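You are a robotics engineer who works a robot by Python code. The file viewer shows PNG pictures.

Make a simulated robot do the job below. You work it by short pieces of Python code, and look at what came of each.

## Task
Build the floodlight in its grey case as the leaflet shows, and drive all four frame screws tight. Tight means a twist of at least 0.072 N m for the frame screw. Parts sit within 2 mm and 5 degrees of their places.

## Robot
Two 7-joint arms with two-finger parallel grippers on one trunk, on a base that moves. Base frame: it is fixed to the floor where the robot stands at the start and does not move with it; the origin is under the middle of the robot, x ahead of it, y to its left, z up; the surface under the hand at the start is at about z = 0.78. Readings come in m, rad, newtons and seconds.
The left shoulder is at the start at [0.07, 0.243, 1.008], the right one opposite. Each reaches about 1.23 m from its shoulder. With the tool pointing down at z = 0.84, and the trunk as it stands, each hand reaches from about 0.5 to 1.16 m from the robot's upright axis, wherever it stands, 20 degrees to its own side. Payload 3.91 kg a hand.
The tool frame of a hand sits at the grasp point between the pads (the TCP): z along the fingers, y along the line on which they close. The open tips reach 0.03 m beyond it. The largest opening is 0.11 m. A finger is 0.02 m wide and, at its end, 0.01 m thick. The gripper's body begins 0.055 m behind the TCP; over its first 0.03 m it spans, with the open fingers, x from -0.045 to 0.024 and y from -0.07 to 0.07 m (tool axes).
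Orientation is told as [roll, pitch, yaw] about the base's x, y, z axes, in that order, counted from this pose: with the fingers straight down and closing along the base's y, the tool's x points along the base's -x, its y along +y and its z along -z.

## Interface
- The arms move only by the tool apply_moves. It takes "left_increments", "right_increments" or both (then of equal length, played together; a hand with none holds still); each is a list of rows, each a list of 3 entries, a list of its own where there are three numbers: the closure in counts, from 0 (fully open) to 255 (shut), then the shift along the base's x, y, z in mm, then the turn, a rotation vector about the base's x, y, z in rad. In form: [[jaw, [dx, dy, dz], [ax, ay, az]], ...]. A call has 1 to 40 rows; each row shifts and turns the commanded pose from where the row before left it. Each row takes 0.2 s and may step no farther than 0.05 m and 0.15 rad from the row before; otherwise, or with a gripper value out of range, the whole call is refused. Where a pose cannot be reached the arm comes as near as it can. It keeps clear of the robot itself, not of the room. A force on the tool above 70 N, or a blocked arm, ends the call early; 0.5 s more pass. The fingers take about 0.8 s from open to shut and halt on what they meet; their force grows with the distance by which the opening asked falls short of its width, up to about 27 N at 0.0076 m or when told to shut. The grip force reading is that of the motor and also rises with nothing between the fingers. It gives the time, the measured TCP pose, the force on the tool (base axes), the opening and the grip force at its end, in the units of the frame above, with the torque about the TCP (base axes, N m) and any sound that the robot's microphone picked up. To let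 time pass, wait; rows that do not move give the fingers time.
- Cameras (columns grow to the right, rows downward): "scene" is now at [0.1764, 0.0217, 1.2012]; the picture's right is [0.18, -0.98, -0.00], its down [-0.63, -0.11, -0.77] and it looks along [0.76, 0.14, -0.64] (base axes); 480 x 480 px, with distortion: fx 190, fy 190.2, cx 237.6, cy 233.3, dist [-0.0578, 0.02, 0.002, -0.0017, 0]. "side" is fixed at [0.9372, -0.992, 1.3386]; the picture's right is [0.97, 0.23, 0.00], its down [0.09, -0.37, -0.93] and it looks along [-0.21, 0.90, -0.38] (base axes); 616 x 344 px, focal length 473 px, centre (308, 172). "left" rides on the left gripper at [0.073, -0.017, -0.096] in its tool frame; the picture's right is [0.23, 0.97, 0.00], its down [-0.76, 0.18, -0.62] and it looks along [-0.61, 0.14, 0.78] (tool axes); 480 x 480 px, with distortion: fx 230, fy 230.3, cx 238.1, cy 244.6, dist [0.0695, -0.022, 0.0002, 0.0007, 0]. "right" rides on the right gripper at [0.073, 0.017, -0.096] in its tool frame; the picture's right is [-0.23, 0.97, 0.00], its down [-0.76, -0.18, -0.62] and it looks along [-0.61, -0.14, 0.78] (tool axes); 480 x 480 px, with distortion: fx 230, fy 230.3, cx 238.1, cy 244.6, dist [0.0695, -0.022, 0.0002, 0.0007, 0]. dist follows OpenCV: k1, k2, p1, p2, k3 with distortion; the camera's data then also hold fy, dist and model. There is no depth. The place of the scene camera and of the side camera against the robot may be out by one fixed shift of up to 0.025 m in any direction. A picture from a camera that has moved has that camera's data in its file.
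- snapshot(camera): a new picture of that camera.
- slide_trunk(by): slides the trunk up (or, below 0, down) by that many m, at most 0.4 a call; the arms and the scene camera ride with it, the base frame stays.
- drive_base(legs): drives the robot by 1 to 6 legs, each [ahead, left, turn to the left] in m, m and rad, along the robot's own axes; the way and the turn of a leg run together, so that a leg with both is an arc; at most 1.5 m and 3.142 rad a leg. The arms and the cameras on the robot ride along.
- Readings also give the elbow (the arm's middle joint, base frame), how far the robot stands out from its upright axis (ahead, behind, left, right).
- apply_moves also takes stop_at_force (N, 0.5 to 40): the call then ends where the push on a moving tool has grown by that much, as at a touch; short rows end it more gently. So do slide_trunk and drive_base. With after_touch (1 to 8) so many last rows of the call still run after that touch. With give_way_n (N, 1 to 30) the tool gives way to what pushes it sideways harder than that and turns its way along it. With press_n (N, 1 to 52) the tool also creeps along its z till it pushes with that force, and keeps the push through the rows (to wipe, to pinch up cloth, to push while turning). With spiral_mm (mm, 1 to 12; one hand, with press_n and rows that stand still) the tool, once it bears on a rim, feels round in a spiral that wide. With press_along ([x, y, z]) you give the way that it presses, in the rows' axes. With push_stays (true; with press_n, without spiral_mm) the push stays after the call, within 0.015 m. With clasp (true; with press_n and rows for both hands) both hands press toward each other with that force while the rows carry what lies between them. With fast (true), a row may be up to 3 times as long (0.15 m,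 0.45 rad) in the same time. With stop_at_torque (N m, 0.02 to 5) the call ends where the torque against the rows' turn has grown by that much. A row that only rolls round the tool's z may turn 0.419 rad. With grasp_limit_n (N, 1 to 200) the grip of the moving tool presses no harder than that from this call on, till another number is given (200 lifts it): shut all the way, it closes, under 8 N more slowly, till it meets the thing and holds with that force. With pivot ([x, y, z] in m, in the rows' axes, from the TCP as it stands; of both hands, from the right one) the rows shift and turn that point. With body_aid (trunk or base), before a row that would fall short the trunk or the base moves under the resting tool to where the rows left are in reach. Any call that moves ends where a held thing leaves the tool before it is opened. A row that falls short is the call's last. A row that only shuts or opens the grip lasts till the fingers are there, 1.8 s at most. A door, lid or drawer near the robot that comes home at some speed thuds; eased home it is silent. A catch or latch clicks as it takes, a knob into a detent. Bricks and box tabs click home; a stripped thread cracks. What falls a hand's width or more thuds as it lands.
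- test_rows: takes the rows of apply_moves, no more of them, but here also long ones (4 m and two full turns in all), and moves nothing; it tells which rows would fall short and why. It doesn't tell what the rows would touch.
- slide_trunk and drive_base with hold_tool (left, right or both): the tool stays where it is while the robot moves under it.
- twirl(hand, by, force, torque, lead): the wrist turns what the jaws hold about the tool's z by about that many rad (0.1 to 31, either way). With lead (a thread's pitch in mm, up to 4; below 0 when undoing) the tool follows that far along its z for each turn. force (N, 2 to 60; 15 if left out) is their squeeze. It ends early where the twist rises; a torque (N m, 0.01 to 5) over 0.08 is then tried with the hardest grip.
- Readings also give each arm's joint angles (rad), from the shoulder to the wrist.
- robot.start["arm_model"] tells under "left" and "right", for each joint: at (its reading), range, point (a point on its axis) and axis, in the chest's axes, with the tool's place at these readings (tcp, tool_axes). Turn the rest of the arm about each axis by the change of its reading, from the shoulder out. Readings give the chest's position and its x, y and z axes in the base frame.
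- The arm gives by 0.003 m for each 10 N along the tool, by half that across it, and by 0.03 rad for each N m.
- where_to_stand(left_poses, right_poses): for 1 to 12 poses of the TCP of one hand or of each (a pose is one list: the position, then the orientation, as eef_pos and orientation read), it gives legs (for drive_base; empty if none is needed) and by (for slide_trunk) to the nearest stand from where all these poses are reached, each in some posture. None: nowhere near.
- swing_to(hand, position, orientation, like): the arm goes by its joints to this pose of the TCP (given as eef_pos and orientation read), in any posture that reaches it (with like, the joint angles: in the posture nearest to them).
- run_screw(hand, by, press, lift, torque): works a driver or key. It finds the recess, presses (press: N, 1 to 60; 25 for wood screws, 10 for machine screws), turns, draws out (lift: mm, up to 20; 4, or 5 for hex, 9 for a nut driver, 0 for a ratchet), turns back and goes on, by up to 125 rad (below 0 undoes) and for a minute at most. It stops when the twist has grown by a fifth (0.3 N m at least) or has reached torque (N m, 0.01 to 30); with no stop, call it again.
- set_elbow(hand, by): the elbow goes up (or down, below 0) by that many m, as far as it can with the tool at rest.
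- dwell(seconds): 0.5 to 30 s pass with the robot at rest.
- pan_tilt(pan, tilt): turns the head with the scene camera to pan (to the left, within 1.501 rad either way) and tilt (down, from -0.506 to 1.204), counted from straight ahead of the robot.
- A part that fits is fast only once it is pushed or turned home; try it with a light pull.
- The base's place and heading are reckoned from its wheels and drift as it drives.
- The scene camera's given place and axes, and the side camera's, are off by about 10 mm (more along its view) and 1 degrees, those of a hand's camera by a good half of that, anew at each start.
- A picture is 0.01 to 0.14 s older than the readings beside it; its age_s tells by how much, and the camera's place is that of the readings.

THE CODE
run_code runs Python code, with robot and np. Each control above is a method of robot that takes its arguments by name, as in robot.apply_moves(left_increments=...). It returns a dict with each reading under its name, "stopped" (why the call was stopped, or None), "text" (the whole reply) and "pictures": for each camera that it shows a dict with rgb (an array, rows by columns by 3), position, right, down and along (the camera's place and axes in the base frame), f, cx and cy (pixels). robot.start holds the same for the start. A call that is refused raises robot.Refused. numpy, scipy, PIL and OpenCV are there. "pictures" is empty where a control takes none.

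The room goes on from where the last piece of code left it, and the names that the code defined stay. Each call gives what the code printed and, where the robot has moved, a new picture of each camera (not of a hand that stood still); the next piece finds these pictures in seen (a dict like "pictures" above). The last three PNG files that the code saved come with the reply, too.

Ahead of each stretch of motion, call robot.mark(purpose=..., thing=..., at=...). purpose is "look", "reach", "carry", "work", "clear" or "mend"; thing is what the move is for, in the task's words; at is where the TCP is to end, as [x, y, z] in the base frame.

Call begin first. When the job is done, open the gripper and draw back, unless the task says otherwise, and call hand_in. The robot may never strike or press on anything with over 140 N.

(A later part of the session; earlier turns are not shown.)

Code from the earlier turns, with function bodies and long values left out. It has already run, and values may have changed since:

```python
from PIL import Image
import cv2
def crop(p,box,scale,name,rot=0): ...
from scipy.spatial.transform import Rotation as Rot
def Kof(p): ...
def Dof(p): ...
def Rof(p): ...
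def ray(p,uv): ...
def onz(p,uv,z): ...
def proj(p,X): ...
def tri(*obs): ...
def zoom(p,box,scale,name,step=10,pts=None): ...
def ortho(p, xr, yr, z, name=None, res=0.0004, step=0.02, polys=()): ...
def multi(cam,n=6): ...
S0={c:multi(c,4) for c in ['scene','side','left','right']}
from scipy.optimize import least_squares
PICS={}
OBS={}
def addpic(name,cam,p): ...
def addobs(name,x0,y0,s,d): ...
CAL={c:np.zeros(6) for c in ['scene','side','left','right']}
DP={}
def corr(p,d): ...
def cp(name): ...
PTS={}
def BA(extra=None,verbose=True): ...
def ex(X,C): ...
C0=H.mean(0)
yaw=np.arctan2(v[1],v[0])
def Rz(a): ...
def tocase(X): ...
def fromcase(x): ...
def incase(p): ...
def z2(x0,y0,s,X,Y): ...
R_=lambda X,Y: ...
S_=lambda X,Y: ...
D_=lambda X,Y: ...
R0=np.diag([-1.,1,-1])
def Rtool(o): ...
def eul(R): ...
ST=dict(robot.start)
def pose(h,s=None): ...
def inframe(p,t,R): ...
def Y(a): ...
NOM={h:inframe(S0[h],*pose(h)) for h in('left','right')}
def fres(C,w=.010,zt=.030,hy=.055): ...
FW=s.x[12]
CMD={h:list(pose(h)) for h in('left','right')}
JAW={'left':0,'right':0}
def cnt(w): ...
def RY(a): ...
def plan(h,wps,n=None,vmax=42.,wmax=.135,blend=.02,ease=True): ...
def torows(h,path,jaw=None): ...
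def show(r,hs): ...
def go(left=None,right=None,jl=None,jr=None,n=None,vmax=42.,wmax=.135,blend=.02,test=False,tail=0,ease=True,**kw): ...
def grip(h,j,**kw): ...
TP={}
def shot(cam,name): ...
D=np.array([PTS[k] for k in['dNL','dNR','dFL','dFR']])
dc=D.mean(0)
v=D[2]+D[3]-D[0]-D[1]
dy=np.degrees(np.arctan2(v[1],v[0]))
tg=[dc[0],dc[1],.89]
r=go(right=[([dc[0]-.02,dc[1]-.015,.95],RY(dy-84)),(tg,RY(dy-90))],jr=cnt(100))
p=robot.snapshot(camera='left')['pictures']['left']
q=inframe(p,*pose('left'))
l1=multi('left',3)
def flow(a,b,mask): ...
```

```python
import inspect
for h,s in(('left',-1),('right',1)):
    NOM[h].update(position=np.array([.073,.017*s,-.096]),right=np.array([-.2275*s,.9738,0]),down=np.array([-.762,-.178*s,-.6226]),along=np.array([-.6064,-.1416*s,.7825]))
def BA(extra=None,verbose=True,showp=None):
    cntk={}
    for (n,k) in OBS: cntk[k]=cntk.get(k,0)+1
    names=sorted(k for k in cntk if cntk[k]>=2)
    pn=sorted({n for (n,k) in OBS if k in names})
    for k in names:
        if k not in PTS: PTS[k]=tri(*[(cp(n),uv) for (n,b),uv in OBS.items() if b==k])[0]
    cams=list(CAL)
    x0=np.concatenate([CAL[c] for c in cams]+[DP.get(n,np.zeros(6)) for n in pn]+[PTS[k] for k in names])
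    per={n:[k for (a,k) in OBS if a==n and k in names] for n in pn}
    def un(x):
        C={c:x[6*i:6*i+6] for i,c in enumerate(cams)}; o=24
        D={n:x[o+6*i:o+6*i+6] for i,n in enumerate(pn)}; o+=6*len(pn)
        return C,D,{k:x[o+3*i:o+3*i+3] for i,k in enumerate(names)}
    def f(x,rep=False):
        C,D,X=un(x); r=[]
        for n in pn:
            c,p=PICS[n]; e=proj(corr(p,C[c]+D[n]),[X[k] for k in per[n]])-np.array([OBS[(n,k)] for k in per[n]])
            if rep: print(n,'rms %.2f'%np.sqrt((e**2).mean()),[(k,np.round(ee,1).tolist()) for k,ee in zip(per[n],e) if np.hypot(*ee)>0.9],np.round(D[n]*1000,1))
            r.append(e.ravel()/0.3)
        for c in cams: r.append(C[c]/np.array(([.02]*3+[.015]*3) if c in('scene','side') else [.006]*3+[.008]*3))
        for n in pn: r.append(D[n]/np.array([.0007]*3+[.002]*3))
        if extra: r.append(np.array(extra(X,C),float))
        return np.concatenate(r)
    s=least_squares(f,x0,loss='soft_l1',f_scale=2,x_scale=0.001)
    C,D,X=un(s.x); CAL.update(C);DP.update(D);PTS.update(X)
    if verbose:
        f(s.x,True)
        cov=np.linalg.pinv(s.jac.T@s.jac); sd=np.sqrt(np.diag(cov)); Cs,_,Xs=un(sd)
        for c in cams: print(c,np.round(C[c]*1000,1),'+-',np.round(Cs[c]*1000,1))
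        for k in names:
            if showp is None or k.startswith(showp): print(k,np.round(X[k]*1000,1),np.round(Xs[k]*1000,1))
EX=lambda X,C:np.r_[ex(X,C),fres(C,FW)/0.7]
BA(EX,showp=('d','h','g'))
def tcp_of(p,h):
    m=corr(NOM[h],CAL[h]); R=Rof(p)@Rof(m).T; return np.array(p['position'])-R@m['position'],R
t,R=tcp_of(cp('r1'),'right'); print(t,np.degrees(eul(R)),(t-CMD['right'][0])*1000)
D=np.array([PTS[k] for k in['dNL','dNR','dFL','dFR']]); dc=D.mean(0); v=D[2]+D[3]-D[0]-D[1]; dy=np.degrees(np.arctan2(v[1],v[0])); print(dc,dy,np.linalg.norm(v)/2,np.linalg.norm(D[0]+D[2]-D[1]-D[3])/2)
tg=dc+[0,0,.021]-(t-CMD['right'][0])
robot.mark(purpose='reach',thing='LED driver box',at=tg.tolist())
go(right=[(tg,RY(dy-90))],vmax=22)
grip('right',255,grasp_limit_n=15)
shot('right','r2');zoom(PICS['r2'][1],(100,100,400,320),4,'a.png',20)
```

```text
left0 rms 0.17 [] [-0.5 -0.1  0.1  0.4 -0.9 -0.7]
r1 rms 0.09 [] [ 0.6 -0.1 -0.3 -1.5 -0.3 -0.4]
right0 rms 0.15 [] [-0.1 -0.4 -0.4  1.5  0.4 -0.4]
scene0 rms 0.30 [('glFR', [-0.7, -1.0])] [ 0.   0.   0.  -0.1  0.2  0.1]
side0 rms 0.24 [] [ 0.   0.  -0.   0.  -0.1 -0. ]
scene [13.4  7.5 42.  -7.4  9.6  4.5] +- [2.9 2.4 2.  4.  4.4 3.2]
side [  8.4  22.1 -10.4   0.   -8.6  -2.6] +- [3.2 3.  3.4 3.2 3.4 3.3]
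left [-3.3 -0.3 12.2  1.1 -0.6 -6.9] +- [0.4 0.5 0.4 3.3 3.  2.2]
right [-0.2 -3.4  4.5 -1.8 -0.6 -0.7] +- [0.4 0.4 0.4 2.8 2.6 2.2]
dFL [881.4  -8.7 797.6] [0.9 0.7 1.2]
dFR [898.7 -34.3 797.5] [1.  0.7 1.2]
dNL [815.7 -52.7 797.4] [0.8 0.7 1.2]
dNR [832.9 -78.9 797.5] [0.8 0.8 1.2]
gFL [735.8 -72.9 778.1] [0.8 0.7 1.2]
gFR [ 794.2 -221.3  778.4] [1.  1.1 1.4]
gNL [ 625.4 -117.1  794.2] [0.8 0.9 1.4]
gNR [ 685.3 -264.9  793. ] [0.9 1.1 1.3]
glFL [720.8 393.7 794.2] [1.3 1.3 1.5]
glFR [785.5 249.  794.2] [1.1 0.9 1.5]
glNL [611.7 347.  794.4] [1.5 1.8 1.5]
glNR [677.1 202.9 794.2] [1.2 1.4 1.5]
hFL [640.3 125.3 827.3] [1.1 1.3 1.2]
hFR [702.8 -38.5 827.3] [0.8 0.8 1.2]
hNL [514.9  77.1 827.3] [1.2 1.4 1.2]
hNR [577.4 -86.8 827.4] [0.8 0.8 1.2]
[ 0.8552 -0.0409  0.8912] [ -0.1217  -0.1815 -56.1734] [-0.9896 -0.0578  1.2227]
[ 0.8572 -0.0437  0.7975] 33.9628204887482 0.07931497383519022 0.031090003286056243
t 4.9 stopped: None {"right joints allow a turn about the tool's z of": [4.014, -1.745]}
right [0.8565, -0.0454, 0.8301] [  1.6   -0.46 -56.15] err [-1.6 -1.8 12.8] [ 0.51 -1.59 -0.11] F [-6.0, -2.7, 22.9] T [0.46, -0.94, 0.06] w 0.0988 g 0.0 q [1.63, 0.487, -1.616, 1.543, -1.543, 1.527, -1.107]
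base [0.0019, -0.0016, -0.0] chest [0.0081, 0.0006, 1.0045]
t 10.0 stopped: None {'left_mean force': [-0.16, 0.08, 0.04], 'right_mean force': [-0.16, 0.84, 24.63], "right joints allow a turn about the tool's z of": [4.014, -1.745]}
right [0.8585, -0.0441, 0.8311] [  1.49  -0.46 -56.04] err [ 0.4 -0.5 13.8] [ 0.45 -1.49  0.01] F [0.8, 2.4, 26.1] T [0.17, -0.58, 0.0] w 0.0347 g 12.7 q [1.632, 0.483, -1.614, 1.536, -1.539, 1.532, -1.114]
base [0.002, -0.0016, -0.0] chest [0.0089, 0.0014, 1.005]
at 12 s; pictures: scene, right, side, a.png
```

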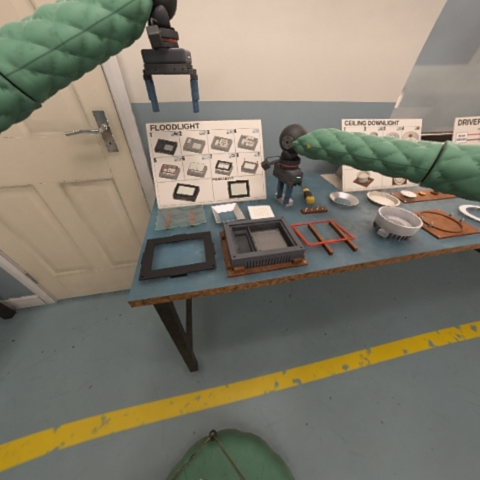

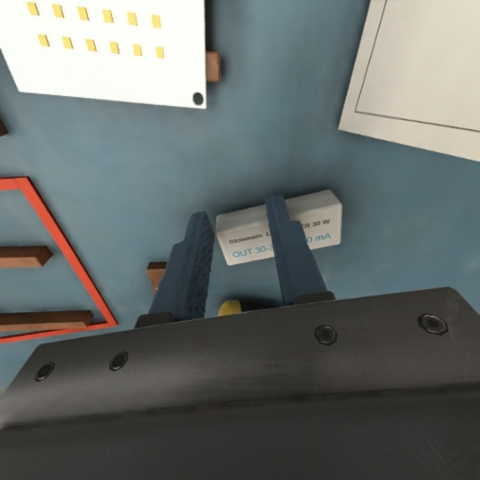

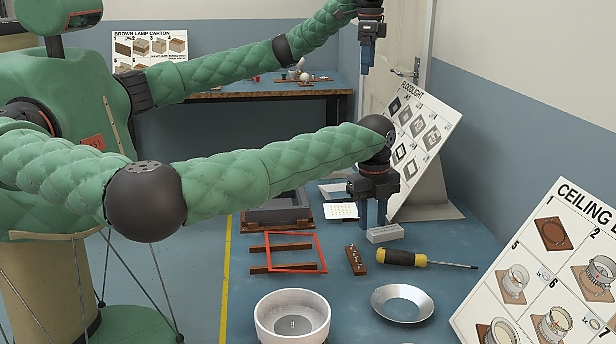

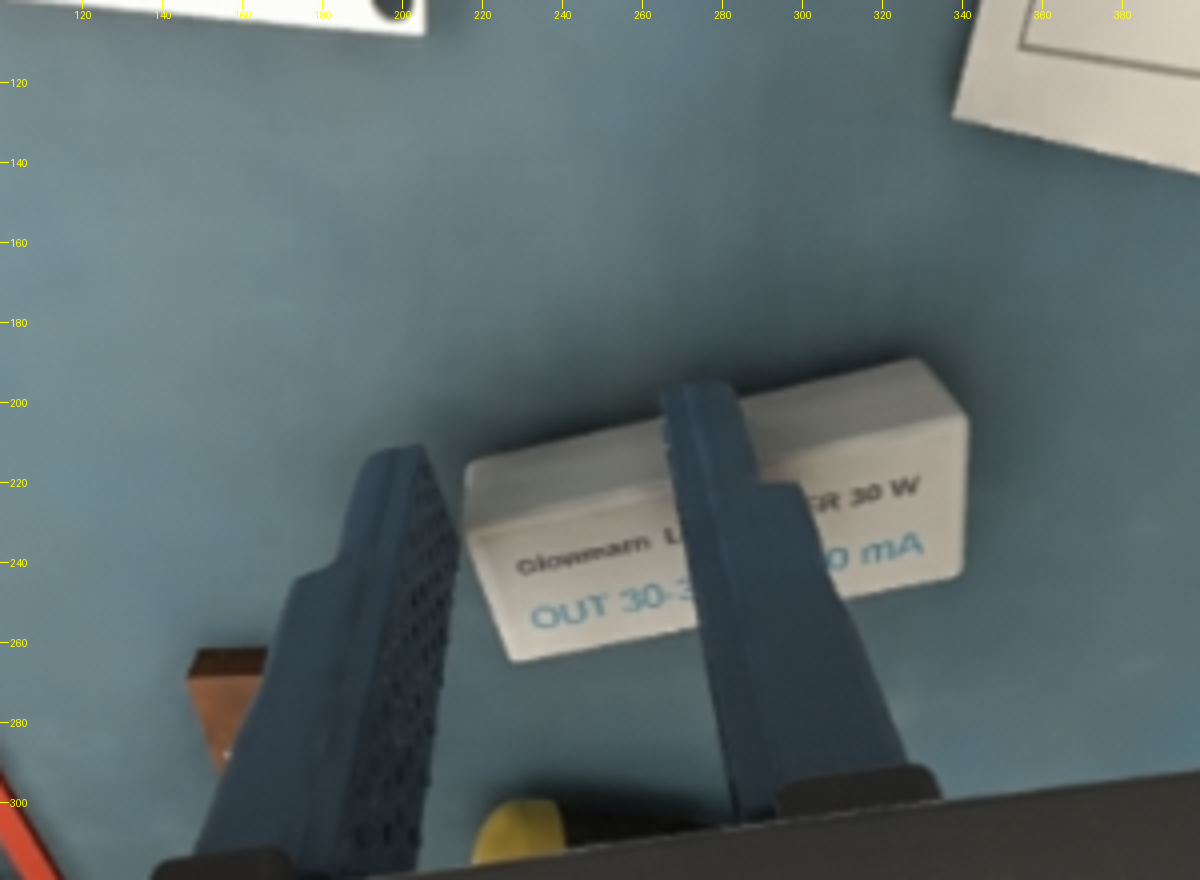

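```python
shot('scene','s2');shot('side','d2')
zoom(PICS['r2'][1],(0,0,400,340),3.2,'a.png',20,pts=proj(cp('r2'),[PTS[k] for k in['dNL','dNR','dFL','dFR','bNR','bFR','bhFR','gFL','gFR','lfR']]))
Image.fromarray(np.vstack([PICS[n][1]['rgb'][150:290,220:500] for n in('d1','d2')])).resize((1120,1120),Image.BICUBIC).save('b.png')
for X,Y_ in((467,538),(969,417),(963,574),(512,662)): print(onz(cp('r2'),z2(100,100,4,X,Y_),.7985))
```

```text
[ 0.8516 -0.0616  0.7985]
[ 0.9151 -0.0154  0.7985]
[ 0.9327 -0.0406  0.7985]
[ 0.8677 -0.0855  0.7985]
at 17 s; pictures: a.png, b.png
```

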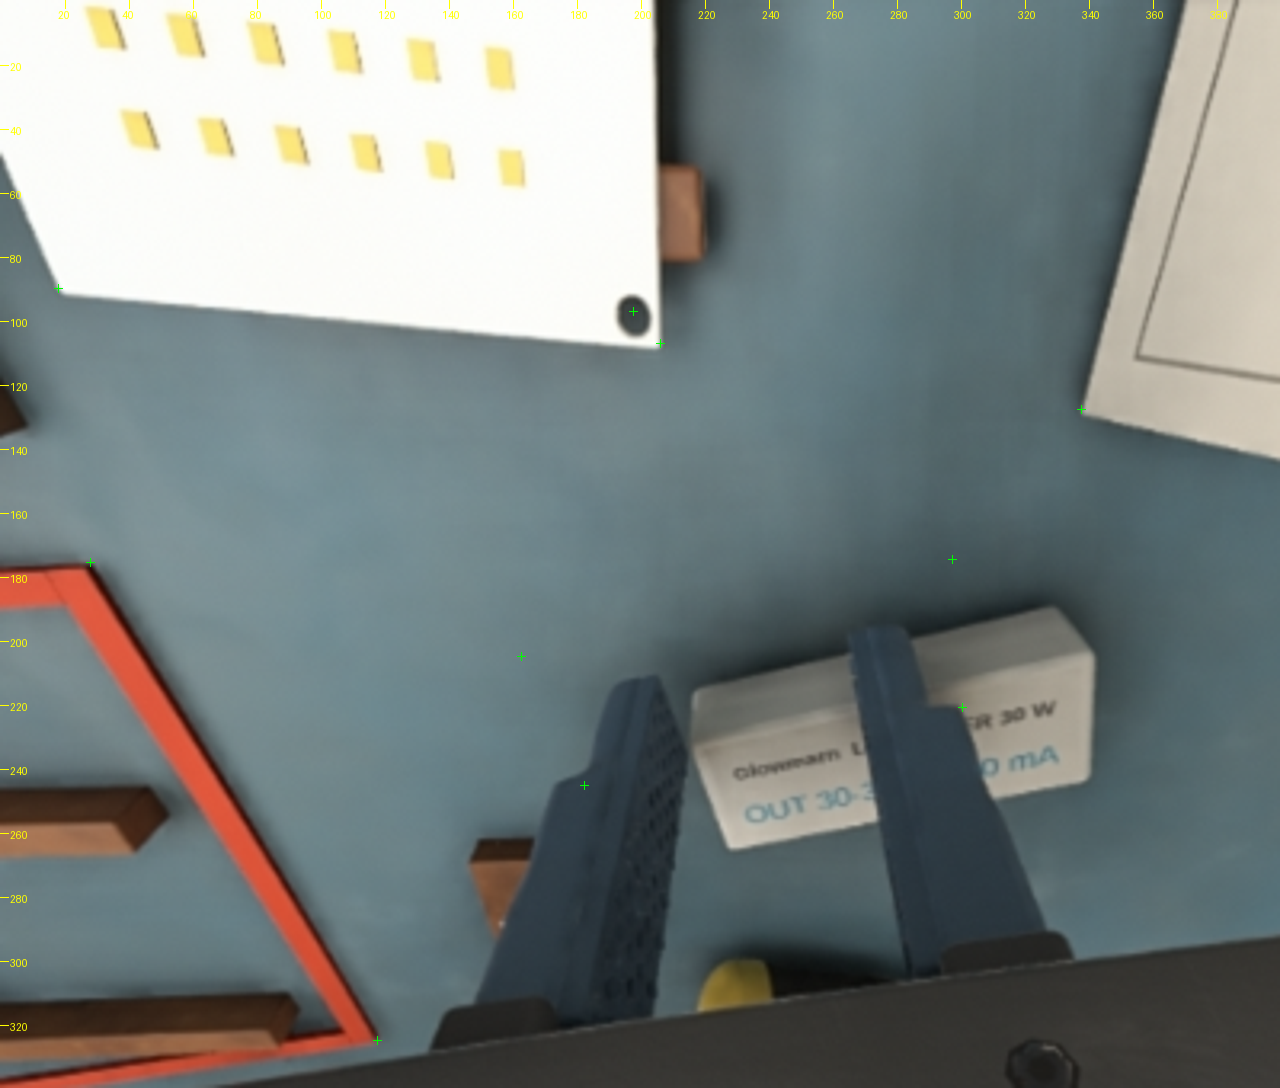

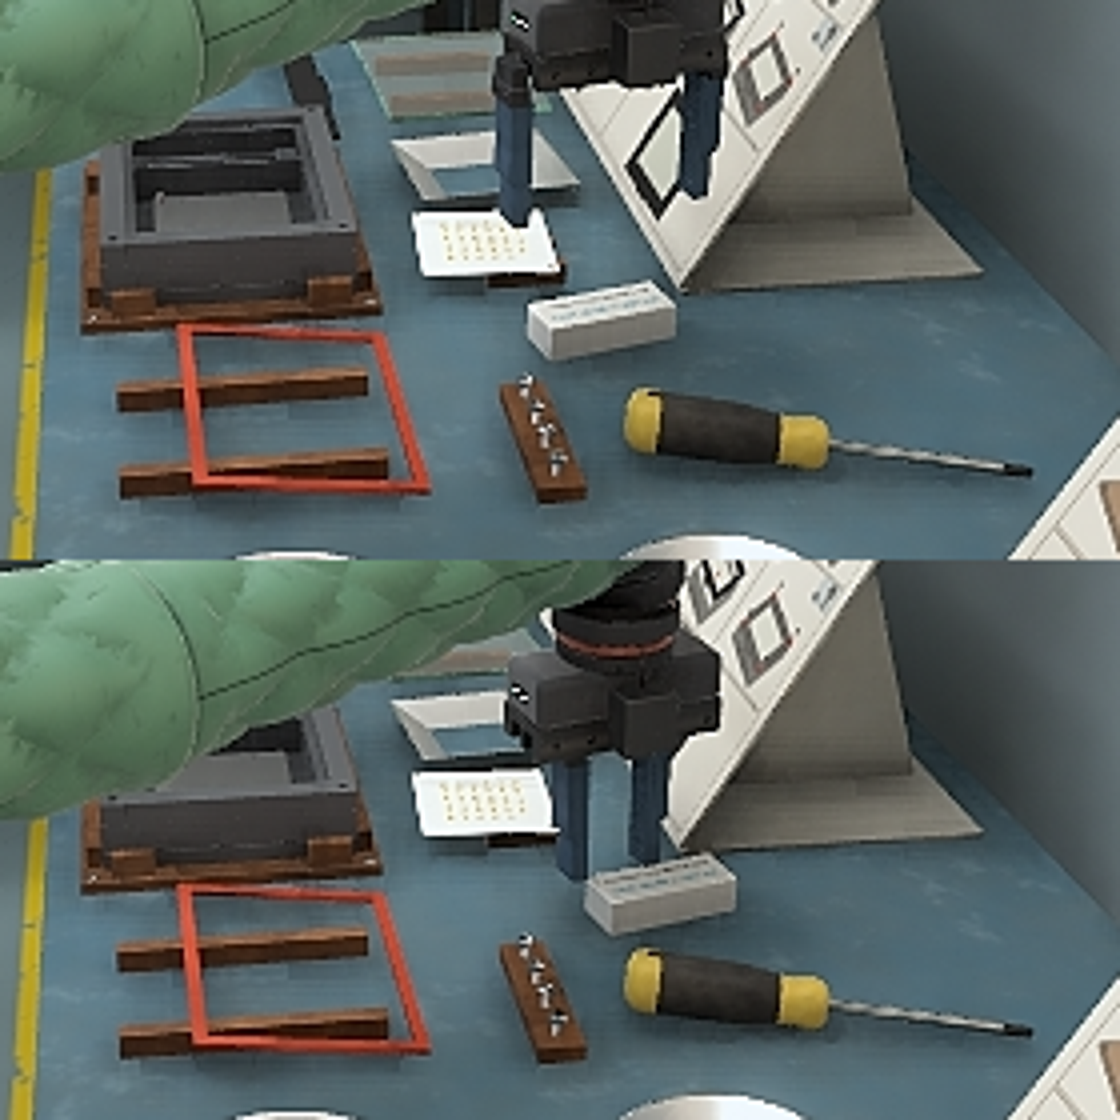

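```python
addobs('r2',0,0,3.2,dict(bNR=(61,294),bFR=(660,348),bhFR=(634,316),gFL=(91,565),gFR=(376,1042),lfR=(1082,413)))
def torows(h,path,jaw=None):
    p,R=CMD[h]; rows=[]
    for i,(q,Q) in enumerate(path):
        j=JAW[h] if (jaw is None or i<JDELAY[0]) else jaw
        rows.append([float(j),((q-p)*1000).tolist(),Rot.from_matrix(Q@R.T).as_rotvec().tolist()]); p,R=q,Q
    return rows
JDELAY=[2]
JAW['right']=cnt(35)
tg=np.array([.8918,-.0508,.842])
robot.mark(purpose='mend',thing='LED driver box',at=tg.tolist())
p=CMD['right'][0]
go(right=[([p[0],p[1],.845],None),(tg,RY(35-90))],vmax=16,blend=.005,jr=cnt(100),tail=1,grasp_limit_n=200); JDELAY=[0]
shot('right','r3');zoom(PICS['r3'][1],(0,0,400,340),3.2,'a.png',20)
```

```text
t 19.5 stopped: None {"right joints allow a turn about the tool's z of": [4.189, -1.745]}
right [0.8905, -0.0523, 0.846] [  0.    -0.23 -55.18] err [-1.3 -1.5  4. ] [-0.19 -0.13 -0.18] F [-0.3, -0.3, -0.6] T [0.0, 0.01, 0.0] w 0.0994 g 0.0 q [1.644, 0.457, -1.604, 1.438, -1.518, 1.573, -1.197]
base [0.002, -0.0016, -0.0] chest [0.0112, 0.0018, 1.0042]
at 20 s; pictures: scene, right, side, a.png
```

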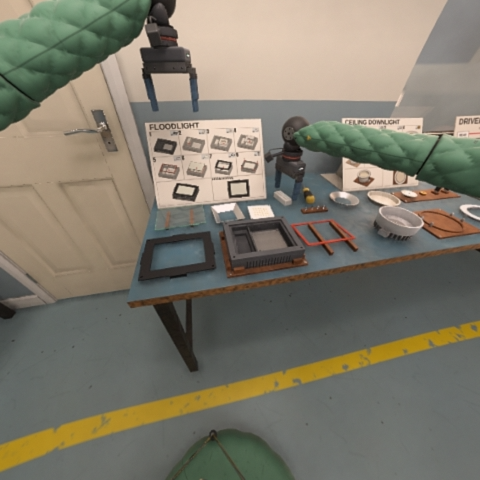

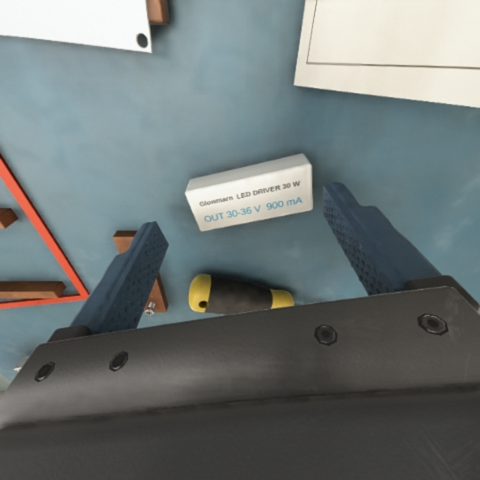

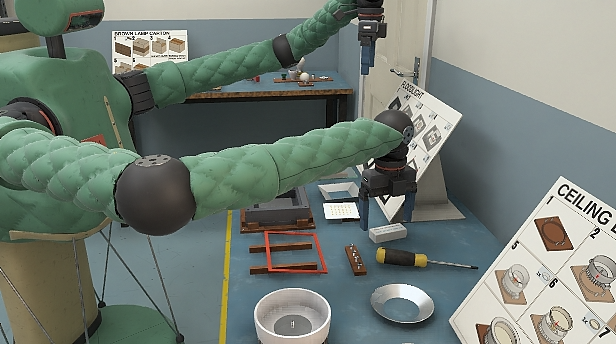

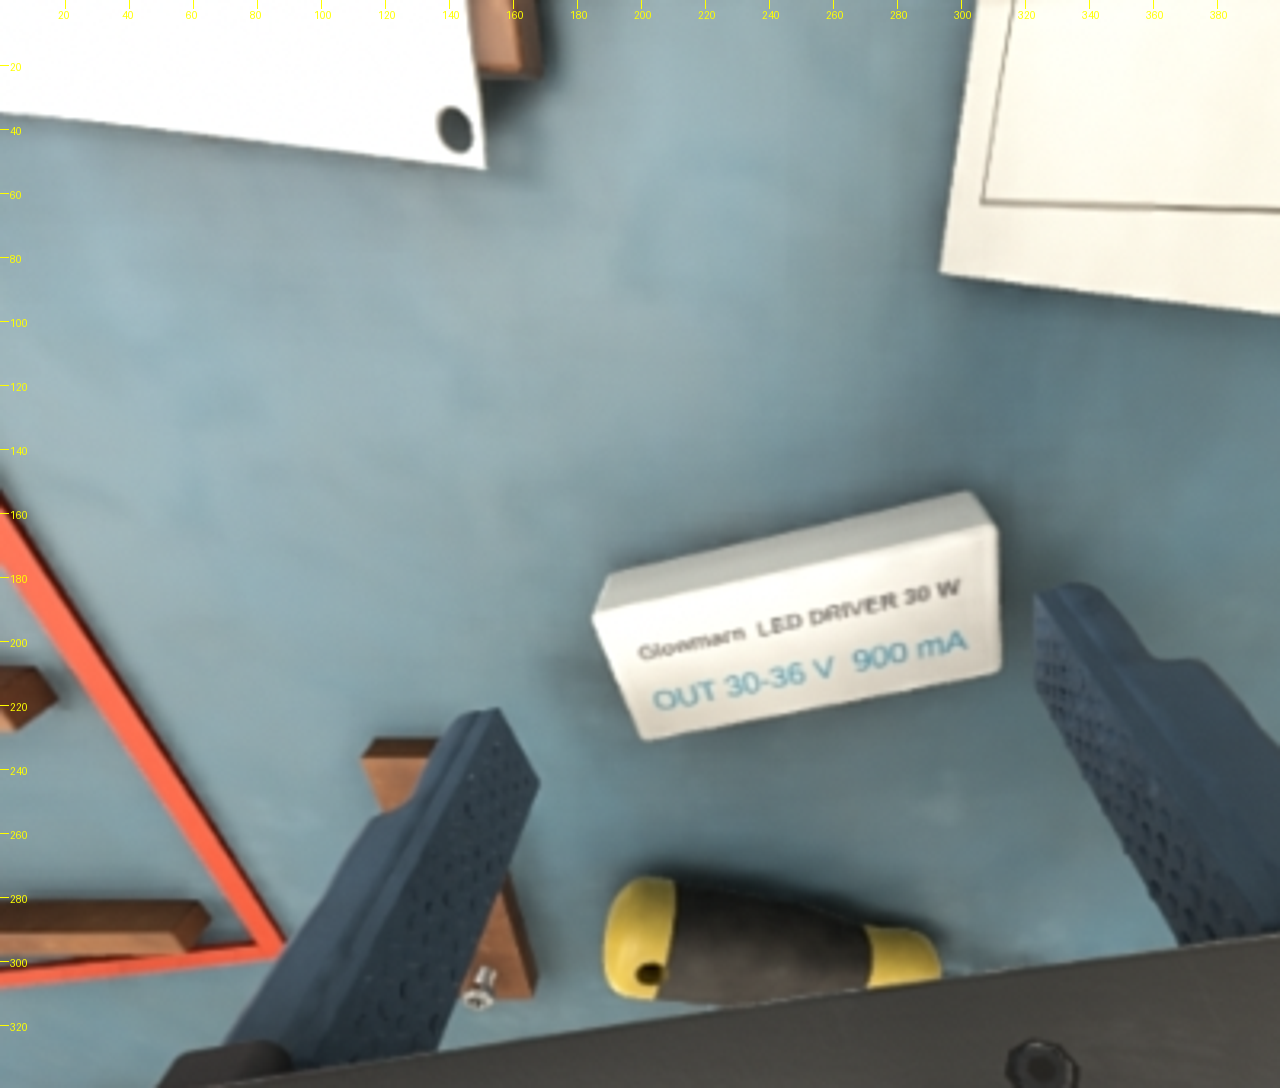

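```python
addobs('r3',0,0,3.2,dict(bFR=(487,169),bhFR=(455,129.5),lfR=(940,272),gFR=(292,957),eNL=(591,615),eFL=(999,524),eFR=(1001,673),eNR=(642,742),s4=(478,998)))
addobs('r2',100,100,4,dict(eNL=(465,538),eFL=(970,415),eFR=(963,575),eNR=(511,663)))
def ex(X,C):
    r=[]
    for g in (['hNL','hNR','hFL','hFR'],['bNL','bFL','bFR','bhFR','bhNL','bNR'],['rNL','rNR','rFL','rFR'],['dNL','dNR','dFL','dFR','eNL','eNR','eFL','eFR'],['glNL','glNR','glFL','glFR'],['jNR','jFR','jNL','jFL'],['s1','s2','s3','s4'],['pNL','pNR','pFL','pFR'],['fNL','fNR','fFL','fFR','fhNL','fhNR','fhFL','fhFR','fiNL','fiNR','fiFL','fiFR']):
        z=np.array([X[k][2] for k in g if k in X])
        if len(z)>1: r+=list((z-z.mean())/0.0002)
    return r
BA(EX,showp=('e',))
t,R=tcp_of(cp('r3'),'right'); print(t,np.degrees(eul(R)),(t-CMD['right'][0])*1000)
D=np.array([PTS[k] for k in['eNL','eNR','eFL','eFR']]); dc=D.mean(0); v=D[2]+D[3]-D[0]-D[1]; dy=np.degrees(np.arctan2(v[1],v[0])); print(dc,dy,np.linalg.norm(v)/2,np.linalg.norm(D[0]+D[2]-D[1]-D[3])/2)
tg=dc+[0,0,.021]-(t-CMD['right'][0]); print(tg)
assert np.linalg.norm((tg-CMD['right'][0])[:2])<.005
robot.mark(purpose='reach',thing='LED driver box',at=tg.tolist())
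r=go(right=[(tg,RY(dy-90))],vmax=10,stop_at_force=6)
if not r['stopped']: grip('right',255)
shot('right','r4');zoom(PICS['r4'][1],(100,100,400,320),4,'a.png',20)
```

```text
left0 rms 0.18 [] [-0.7 -0.1  0.2  0.4 -1.2 -0.6]
r1 rms 0.13 [] [ 0.4  0.2  0.1 -3.  -0.6  0. ]
r2 rms 1.82 [('lfR', [-1.3, 0.9]), ('eNL', [3.1, -2.3]), ('eFL', [4.1, -0.4]), ('eFR', [4.1, 0.1]), ('eNR', [3.6, -0.3])] [ 0.2  0.2 -0.3  0.3  1.6 -2.9]
r3 rms 2.08 [('eNL', [-3.8, 1.9]), ('eFL', [-5.6, 0.4]), ('eFR', [-3.6, -0.0]), ('eNR', [-3.4, 0.4])] [ 0.  -1.1 -0.3  1.3  0.1  4. ]
right0 rms 0.16 [] [-0.4 -0.4 -0.4  1.4 -1.  -0.6]
scene0 rms 0.31 [('glFR', [-0.7, -1.0])] [ 0.   0.   0.  -0.1  0.2  0.1]
side0 rms 0.25 [] [ 0.   0.  -0.  -0.  -0.1 -0. ]
scene [12.9  7.  41.7 -8.6 11.2  5. ] +- [2.9 2.4 1.9 3.9 4.3 3.2]
side [  6.9  21.7 -11.4  -0.7  -7.2  -1. ] +- [3.1 2.9 3.  3.1 3.3 3.2]
left [-3.2 -0.4 12.2  0.6 -1.4 -6.7] +- [0.4 0.5 0.4 3.1 2.9 2.2]
right [-0.2 -3.4  4.4 -1.  -0.6  0.3] +- [0.4 0.4 0.4 2.6 2.4 2.1]
eFL [919.  -14.3 796.7] [2.6 1.1 0.9]
eFR [937.7 -40.6 796.7] [2.3 1.  0.9]
eNL [853.4 -60.5 796.8] [1.9 1.4 0.9]
eNR [871.1 -86.2 796.7] [2.1 1.1 0.9]
[ 0.8909 -0.053   0.8447] [  0.1574  -0.292  -55.3475] [-0.9433 -2.177   2.6984]
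[ 0.8953 -0.0504  0.7967] 34.80268214363711 0.08045888758128851 0.03172571335880039
[ 0.8962 -0.0482  0.815 ]
Traceback (most recent call last):
  File "code15", line 14, in <module>
    assert np.linalg.norm((tg-CMD['right'][0])[:2])<.005
           ^^^^^^^^^^^^^^^^^^^^^^^^^^^^^^^^^^^^^^^^^^^^^
AssertionError
at 20 s; pictures: none, as the robot has not moved
```

```python
for k in['eNL','eNR','eFL','eFR']: OBS.pop(('r2',k)); PTS.pop(k)
BA(EX,showp=('d',))
t,R=tcp_of(cp('r3'),'right'); print(t,np.degrees(eul(R)),(t-CMD['right'][0])*1000)
D=np.array([onz(cp('r3'),OBS[('r3',k)],PTS['dNL'][2]) for k in['eNL','eNR','eFL','eFR']]); dc=D.mean(0); v=D[2]+D[3]-D[0]-D[1]; dy=np.degrees(np.arctan2(v[1],v[0])); print(dc,dy,np.linalg.norm(v)/2,np.linalg.norm(D[0]+D[2]-D[1]-D[3])/2)
tg=dc+[0,0,.0215]-(t-CMD['right'][0])*.7; print(tg)
assert np.linalg.norm((tg-CMD['right'][0])[:2])<.012
robot.mark(purpose='reach',thing='LED driver box',at=tg.tolist())
r=go(right=[(tg+[0,0,.016],RY(dy-90)),(tg,None)],vmax=10,blend=.004,stop_at_force=6)
if not r['stopped']: grip('right',255)
shot('right','r4');zoom(PICS['r4'][1],(100,100,400,320),4,'a.png',20)
```

```text
left0 rms 0.18 [] [-0.7 -0.1  0.1  0.4 -1.3 -0.7]
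r1 rms 0.09 [] [ 0.4  0.4 -0.  -2.3 -0.6 -0.1]
r2 rms 0.08 [] [-0.2  0.2 -0.  -0.2 -0.  -0.4]
r3 rms 0.09 [] [ 0.5 -1.4 -0.4  1.2  0.5  0.3]
right0 rms 0.16 [] [-0.2 -0.4 -0.5  1.3  0.  -0.4]
scene0 rms 0.30 [('glFR', [-0.7, -1.0])] [ 0.   0.   0.  -0.1  0.2  0.1]
side0 rms 0.25 [] [ 0.   0.  -0.  -0.  -0.1 -0. ]
scene [13.   7.1 42.2 -7.6 11.2  4.6] +- [2.8 2.4 1.9 3.9 4.3 3.2]
side [  6.9  21.  -10.2  -0.9  -7.2  -1.9] +- [3.  2.9 3.  3.1 3.3 3.2]
left [-3.2 -0.4 12.2  0.5 -2.  -6.7] +- [0.4 0.5 0.4 3.1 2.9 2.2]
right [-0.  -3.4  4.4 -1.7 -1.5 -0.2] +- [0.4 0.4 0.4 2.6 2.4 2.1]
dFL [881.5  -9.5 797.9] [0.6 0.5 0.9]
dFR [898.7 -35.1 797.9] [0.6 0.6 0.9]
dNL [815.7 -53.4 797.8] [0.5 0.6 0.9]
dNR [832.8 -79.6 797.8] [0.6 0.6 0.9]
[ 0.8912 -0.0526  0.8445] [  0.048   -0.2681 -55.1674] [-0.601  -1.7757  2.5499]
[ 0.8975 -0.048   0.7978] 34.5235498613486 0.07982677795788798 0.031920695969230785
[ 0.8979 -0.0468  0.8175]
t 21.1 stopped: None {"right joints allow a turn about the tool's z of": [4.189, -1.745]}
right [0.8965, -0.0477, 0.821] [  0.    -0.34 -55.18] err [-1.4 -0.9  3.5] [-0.28 -0.2   0.3 ] F [0.7, 0.3, 0.7] T [-0.01, 0.01, -0.02] w 0.0994 g 0.1 q [1.618, 0.443, -1.614, 1.419, -1.538, 1.548, -1.204]
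base [0.002, -0.0016, -0.0] chest [0.0114, 0.0018, 1.0042]
t 22.3 stopped: None {'left_mean force': [0.06, 0.13, 0.17], 'right_mean force': [-0.25, -0.1, 0.88], "right joints allow a turn about the tool's z of": [4.189, -1.745]}
right [0.8972, -0.0478, 0.821] [ -0.06  -0.17 -55.58] err [-0.7 -1.   3.5] [-0.17 -0.05 -0.1 ] F [-0.6, 1.6, 1.6] T [0.01, -0.02, 0.0] w 0.0794 g 26.9 q [1.618, 0.442, -1.613, 1.415, -1.536, 1.55, -1.199]
base [0.002, -0.0016, -0.0] chest [0.0112, 0.002, 1.0042]
at 22 s; pictures: scene, right, side, a.png
```

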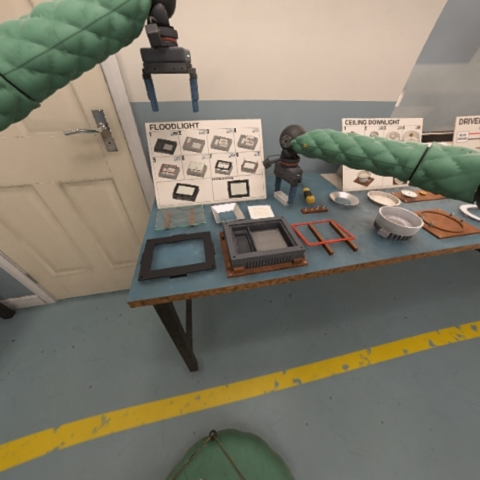

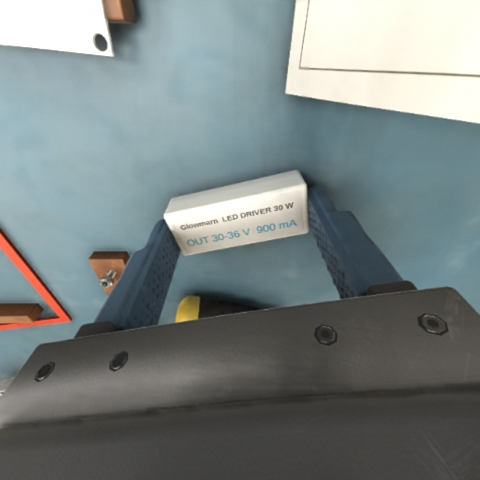

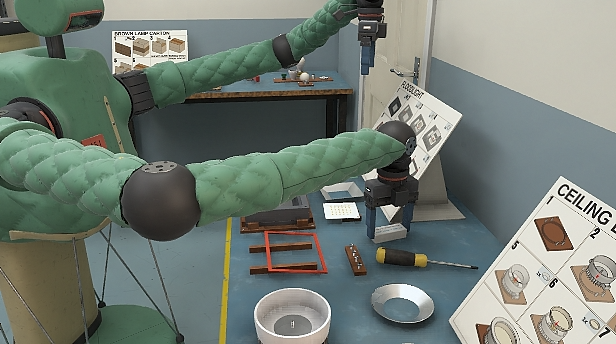

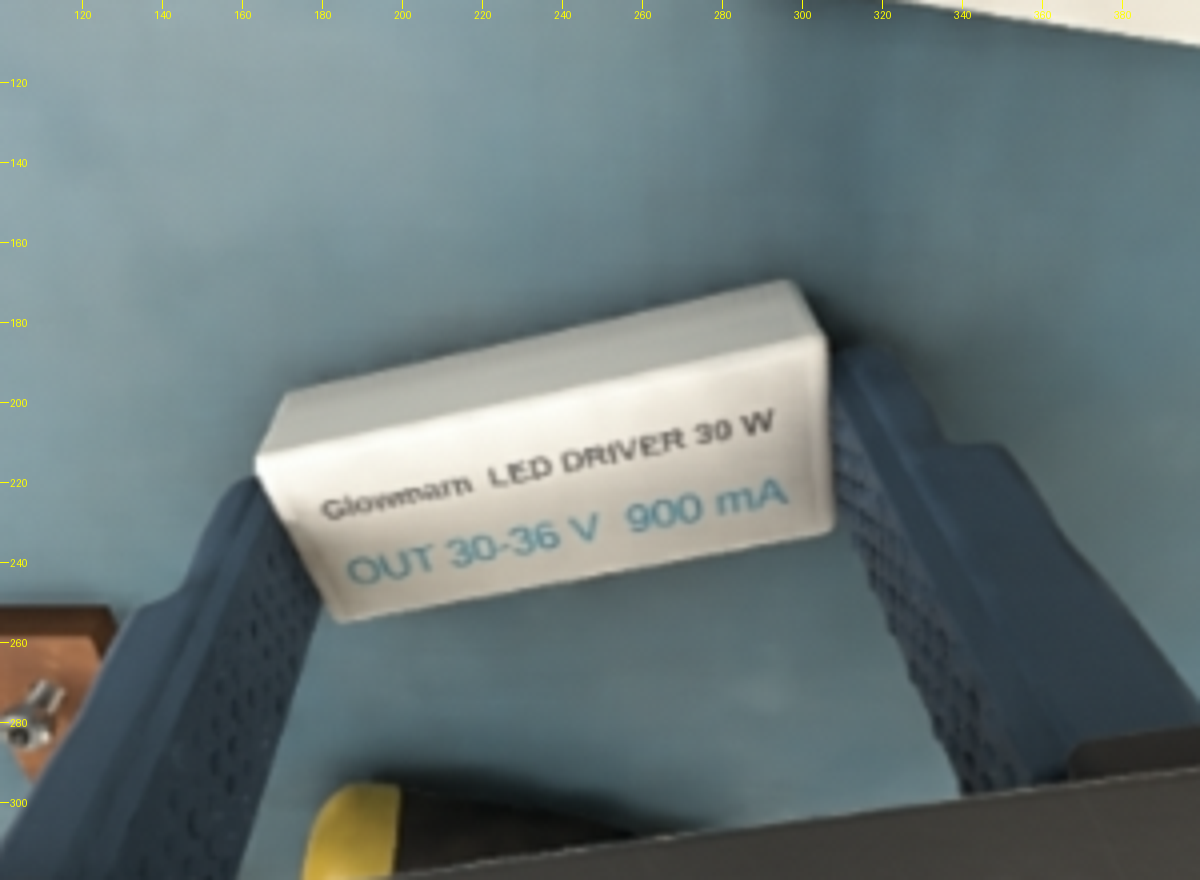

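```python
def setcase():
    global C0,yaw,YD
    H=np.array([PTS[k] for k in ['hNL','hNR','hFL','hFR']]); C0=H.mean(0)
    v=(H[2]+H[3]-H[0]-H[1]); u=H[0]+H[2]-H[1]-H[3]; yaw=np.arctan2(v[1]-u[0],v[0]+u[1]); YD=np.degrees(yaw); print('case',C0,YD,np.linalg.norm(v)/2,np.linalg.norm(u)/2)
setcase()
tg=fromcase([0,50.5,56]); p=CMD['right'][0]
robot.mark(purpose='carry',thing='LED driver box',at=tg.tolist())
go(right=[([p[0]-.005,p[1],.875],None),([.78,0,.905],RY(-61)),(tg+[.02,-.005,.012],RY(YD-90)),(tg,None)],vmax=38,blend=.025)
shot('right','r5');zoom(PICS['r5'][1],(0,0,480,340),2.8,'a.png',20)
```

```text
case [0.609  0.0189 0.8275] 20.872719838380327 0.13427579635187697 0.17526050940817695
t 25.2 stopped: None {"right joints allow a turn about the tool's z of": [3.316, -2.618]}
right [0.5905, 0.0633, 0.8858] [  0.23   0.   -69.44] err [-0.5 -2.8  2.3] [ 0.08 -0.21 -0.32] F [-0.6, 0.6, -1.4] T [0.02, 0.01, -0.01] w 0.0794 g 26.9 q [1.714, 0.438, -1.567, 2.066, -1.438, 1.562, -0.304]
base [0.002, -0.0016, -0.0] chest [0.0102, 0.0017, 1.009]
at 25 s; pictures: scene, right, side, a.png
```

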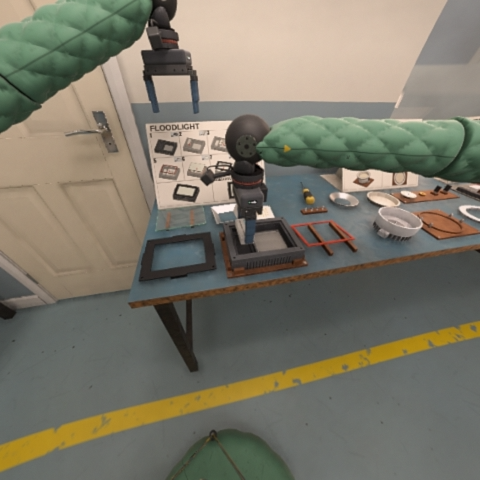

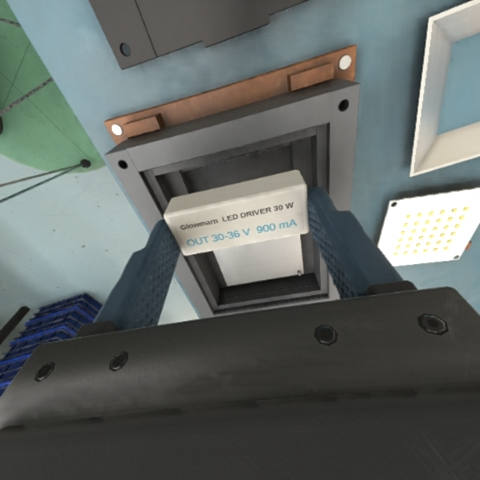

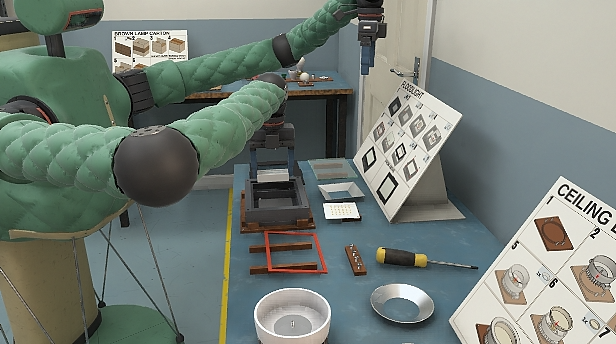

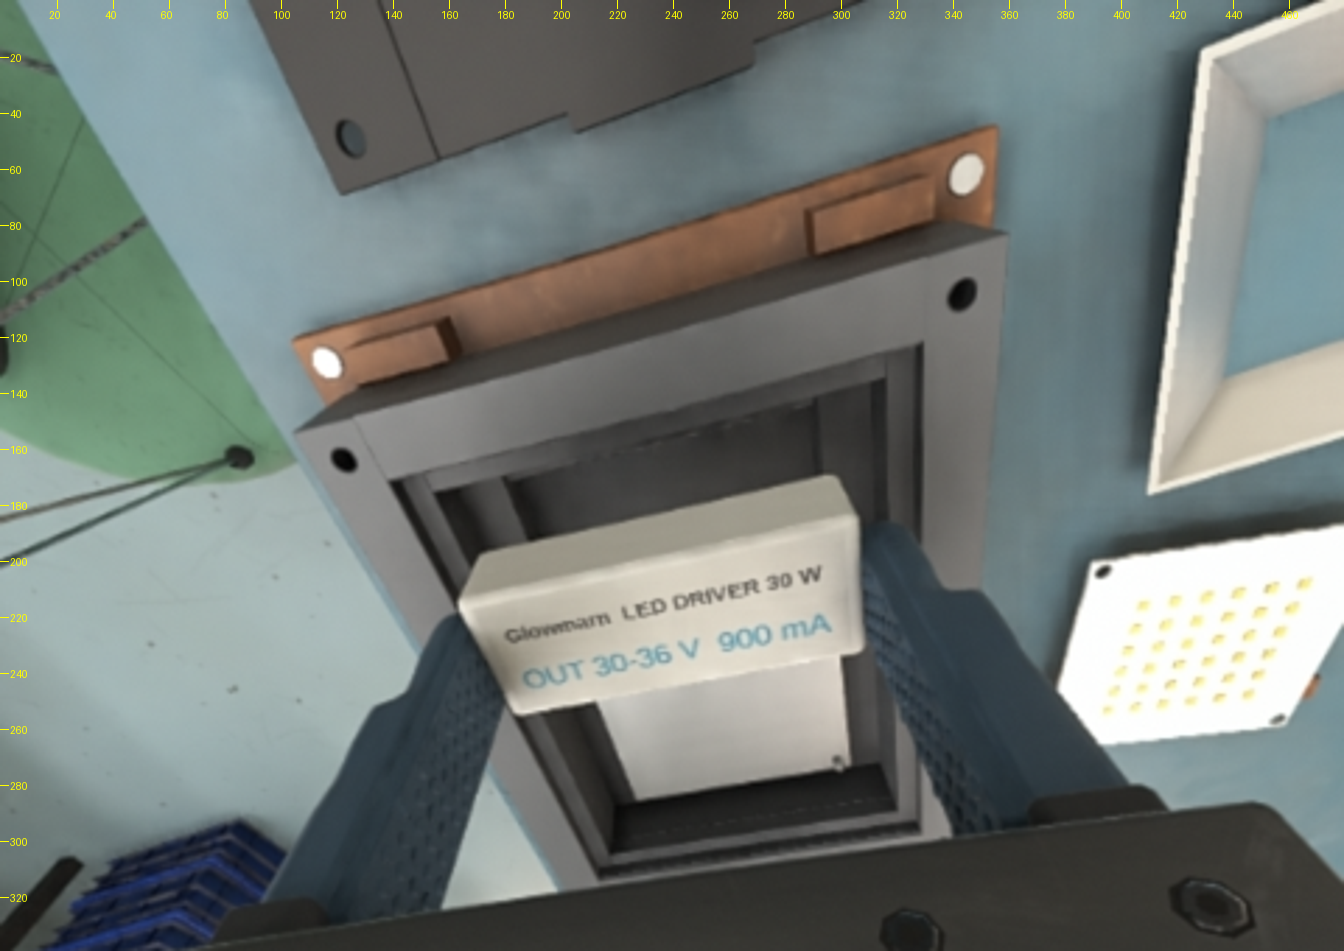

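```python
addobs('r5',0,0,2.8,dict(hNL=(344,460),hFL=(962,294),jNL=(327,362.5),jFL=(966,174),rNL=(1199,50),rNR=(1148,494),bNL=(1092,562),bhNL=(1103,571.5),bhFR=(1277.5,719.5),bFR=(1285,725),pFR=(851,768),pNR=(637,801),cNL=(388,481),cFL=(923,342),cNR=(597,883),cFR=(921,836),iNL=(436,491),iFL=(887,378),iNR=(610,855),iFR=(898,810),fhNR=(351,138),fNR=(342,195)))
addobs('right0',270,0,5.5,dict(pFL=(782,546),pFR=(424,768),pNL=(709,143),pNR=(305,441),cNR=(245,410),cFR=(421,889),iFR=(434,845),iNR=(281,414),iFL=(1140,430)))
addobs('scene0',130,180,5.5,dict(jNL=(550,526),fhNR=(456,474),fNR=(473,485)))
BA(EX,showp=('h',));setcase()
for k in sorted(PTS):
    if k[0] in 'hjpci': print(k,np.round(tocase(PTS[k]),1))
for k,z in(('cNL',0),('cFL',0),('iNL',-7)): print(k,tocase(onz(cp('r5'),OBS[('r5',k)],C0[2]+z/1000)))
def mount(h): return corr(NOM[h],CAL[h])
def fitpose(views,t0,R0_,prior=None):
    # views: list of (pic, model points (m), uv)
    def f(x):
        R=Rot.from_rotvec(x[3:]).as_matrix()@R0_
        r=[(proj(p,np.array(X)@R.T+t0+x[:3])-np.array(uv)).ravel()/.3 for p,X,uv in views]
        if prior is not None: r.append(x/np.array(prior))
        return np.concatenate(r)
    s=least_squares(f,np.zeros(6),x_scale=.001); print('fit rms px',np.sqrt((s.fun**2).mean())*.3)
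    return t0+s.x[:3],Rot.from_rotvec(s.x[3:]).as_matrix()@R0_
X=np.array([[-40,16,0],[40,16,0],[40,-16,0],[-40,-16,0],[-40,16,-22],[40,16,-22]])/1000
uv=[z2(100,100,4,*a) for a in[(252,462),(830,338),(836,531),(336,625),(286,393),(793,276)]]
bt,bR=fitpose([(cp('r5'),X,uv)],fromcase([0,50,35]),Rz(yaw),[1,1,1,.01,.01,1]); print(tocase(bt),Rot.from_matrix(Rz(-yaw)@bR).as_euler('xyz',degrees=True))
t,R=tcp_of(cp('r5'),'right'); print(tocase(t),np.degrees(eul(R)),(t-CMD['right'][0])*1000)
for a in((503,477),(530,538),(817,397),(822,470)): print([np.round(tocase(onz(cp('r5'),z2(0,0,2.8,*a),C0[2]+z/1000)),1) for z in(-21,)])
for a in((1041,381),(1003,20)): print([np.round(tocase(onz(*R_(*a),C0[2]+z/1000)),1) for z in(-21,)])
```

```text
left0 rms 0.19 [] [-0.7 -0.2  0.1  0.6 -1.1 -0.9]
r1 rms 0.10 [] [ 0.4  0.2  0.1 -1.9 -0.2 -0.1]
r2 rms 0.08 [] [-0.2 -0.1  0.2  0.1  0.2 -0.5]
r3 rms 0.10 [] [ 0.5 -1.6 -0.1  1.5  0.8  0.3]
r5 rms 0.12 [] [ 0.2  0.7 -0.4 -0.7 -0.4  0.2]
right0 rms 0.17 [] [-0.2 -0.5 -0.8  1.6 -0.1 -0. ]
scene0 rms 0.33 [('glFR', [-0.9, -1.0])] [ 0.   0.   0.  -0.1  0.2  0.1]
side0 rms 0.26 [] [ 0.   0.  -0.  -0.  -0.2 -0. ]
scene [13.3  8.5 43.5 -6.2 10.9  5.2] +- [2.  2.2 1.8 3.7 3.5 2.9]
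side [  8.5  21.2 -13.1  -0.9  -8.9  -1. ] +- [2.8 2.5 2.8 2.8 3.1 3.1]
left [-3.4 -0.3 12.2  1.5  0.  -7.4] +- [0.4 0.4 0.4 2.9 2.8 2.1]
right [ 0.1 -3.3  4.4 -0.6 -2.5  0.7] +- [0.3 0.4 0.4 2.3 2.  1.9]
hFL [639.8 124.6 827.5] [0.6 0.6 0.8]
hFR [702.4 -38.9 827.4] [0.6 0.6 0.8]
hNL [513.7  76.3 827.5] [0.7 0.7 0.8]
hNR [576.9 -86.8 827.5] [0.6 0.7 0.8]
case [0.6082 0.0188 0.8275] 21.00964295103114 0.13468713183545686 0.174962398433922
cFR [ 59.9 -81.7   0.1]
cNR [-60.8 -81.1   0.8]
hFL [67.4 87.4 -0. ]
hFR [ 67.3 -87.6  -0. ]
hNL [-67.6  87.5   0. ]
hNR [-67.1 -87.3   0. ]
iFL [54.4 74.1 -5.8]
iFR [ 54.1 -74.1  -6.6]
iNR [-54.3 -73.9  -5.7]
jFR [  80.9 -101.3  -43.8]
jNL [-82.7 101.6 -44. ]
jNR [ -81.1 -101.2  -43.8]
pFR [ 41.9 -67.1 -24. ]
pNR [-42.5 -67.2 -24.3]
cNL [-60.5511  80.9195   0.    ]
cFL [60.2529 80.8507  0.    ]
iNL [-54.0431  74.1304  -7.    ]
fit rms px 0.34588993385139427
[-1.1357 48.6277 36.0438] [ 0.2003  0.7987 -0.8009]
[-0.9452 48.7774 58.7416] [  0.1035  -0.0111 -69.4665] [-1.215  -2.1022  2.6904]
[array([-41.4,  69.4, -21. ])]
[array([-40.9,  51.4, -21. ])]
[array([ 41.6,  69.4, -21. ])]
[array([ 41.3,  51. , -21. ])]
[array([ 39.1,  66.4, -21. ])]
[array([-29.7,  65.8, -21. ])]
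at 25 s; pictures: none, as the robot has not moved
```

```python
def dcase(x): return np.array(x,float)/1000@Rz(yaw).T
p,R=CMD['right']; R2=Rz(np.radians(.55))@R
tg=p+dcase([1.1,1.9,-49])
robot.mark(purpose='carry',thing='LED driver box',at=tg.tolist())
r=go(right=[(p+dcase([1.1,1.9,-10]),R2),(tg,None)],vmax=5,blend=.003,stop_at_force=4)
shot('right','r6');zoom(PICS['r6'][1],(0,0,480,340),2.8,'a.png',20)
```

```text
t 27.8 stopped: stopped in row 11 (right hand): the force on the tool changed by as much as was asked; the commanded pose now lies on the row's line, as far along as the tool got {"right joints allow a turn about the tool's z of": [3.316, -2.618], 'stopped in row 11 (right hand)': "the force on the tool changed by as much as was asked; the commanded pose now lies on the row's line, as far along as the tool got"}
right [0.5905, 0.0676, 0.8482] [ -0.06  -0.17 -68.81] err [0. 0. 0.] [0. 0. 0.] F [0.0, -0.7, -1.3] T [-0.01, 0.04, -0.01] w 0.0794 g 27.0 q [1.672, 0.431, -1.599, 2.068, -1.494, 1.539, -0.305]
base [0.002, -0.0016, -0.0] chest [0.0103, 0.0018, 1.0088]
at 28 s; pictures: scene, right, side, a.png
```

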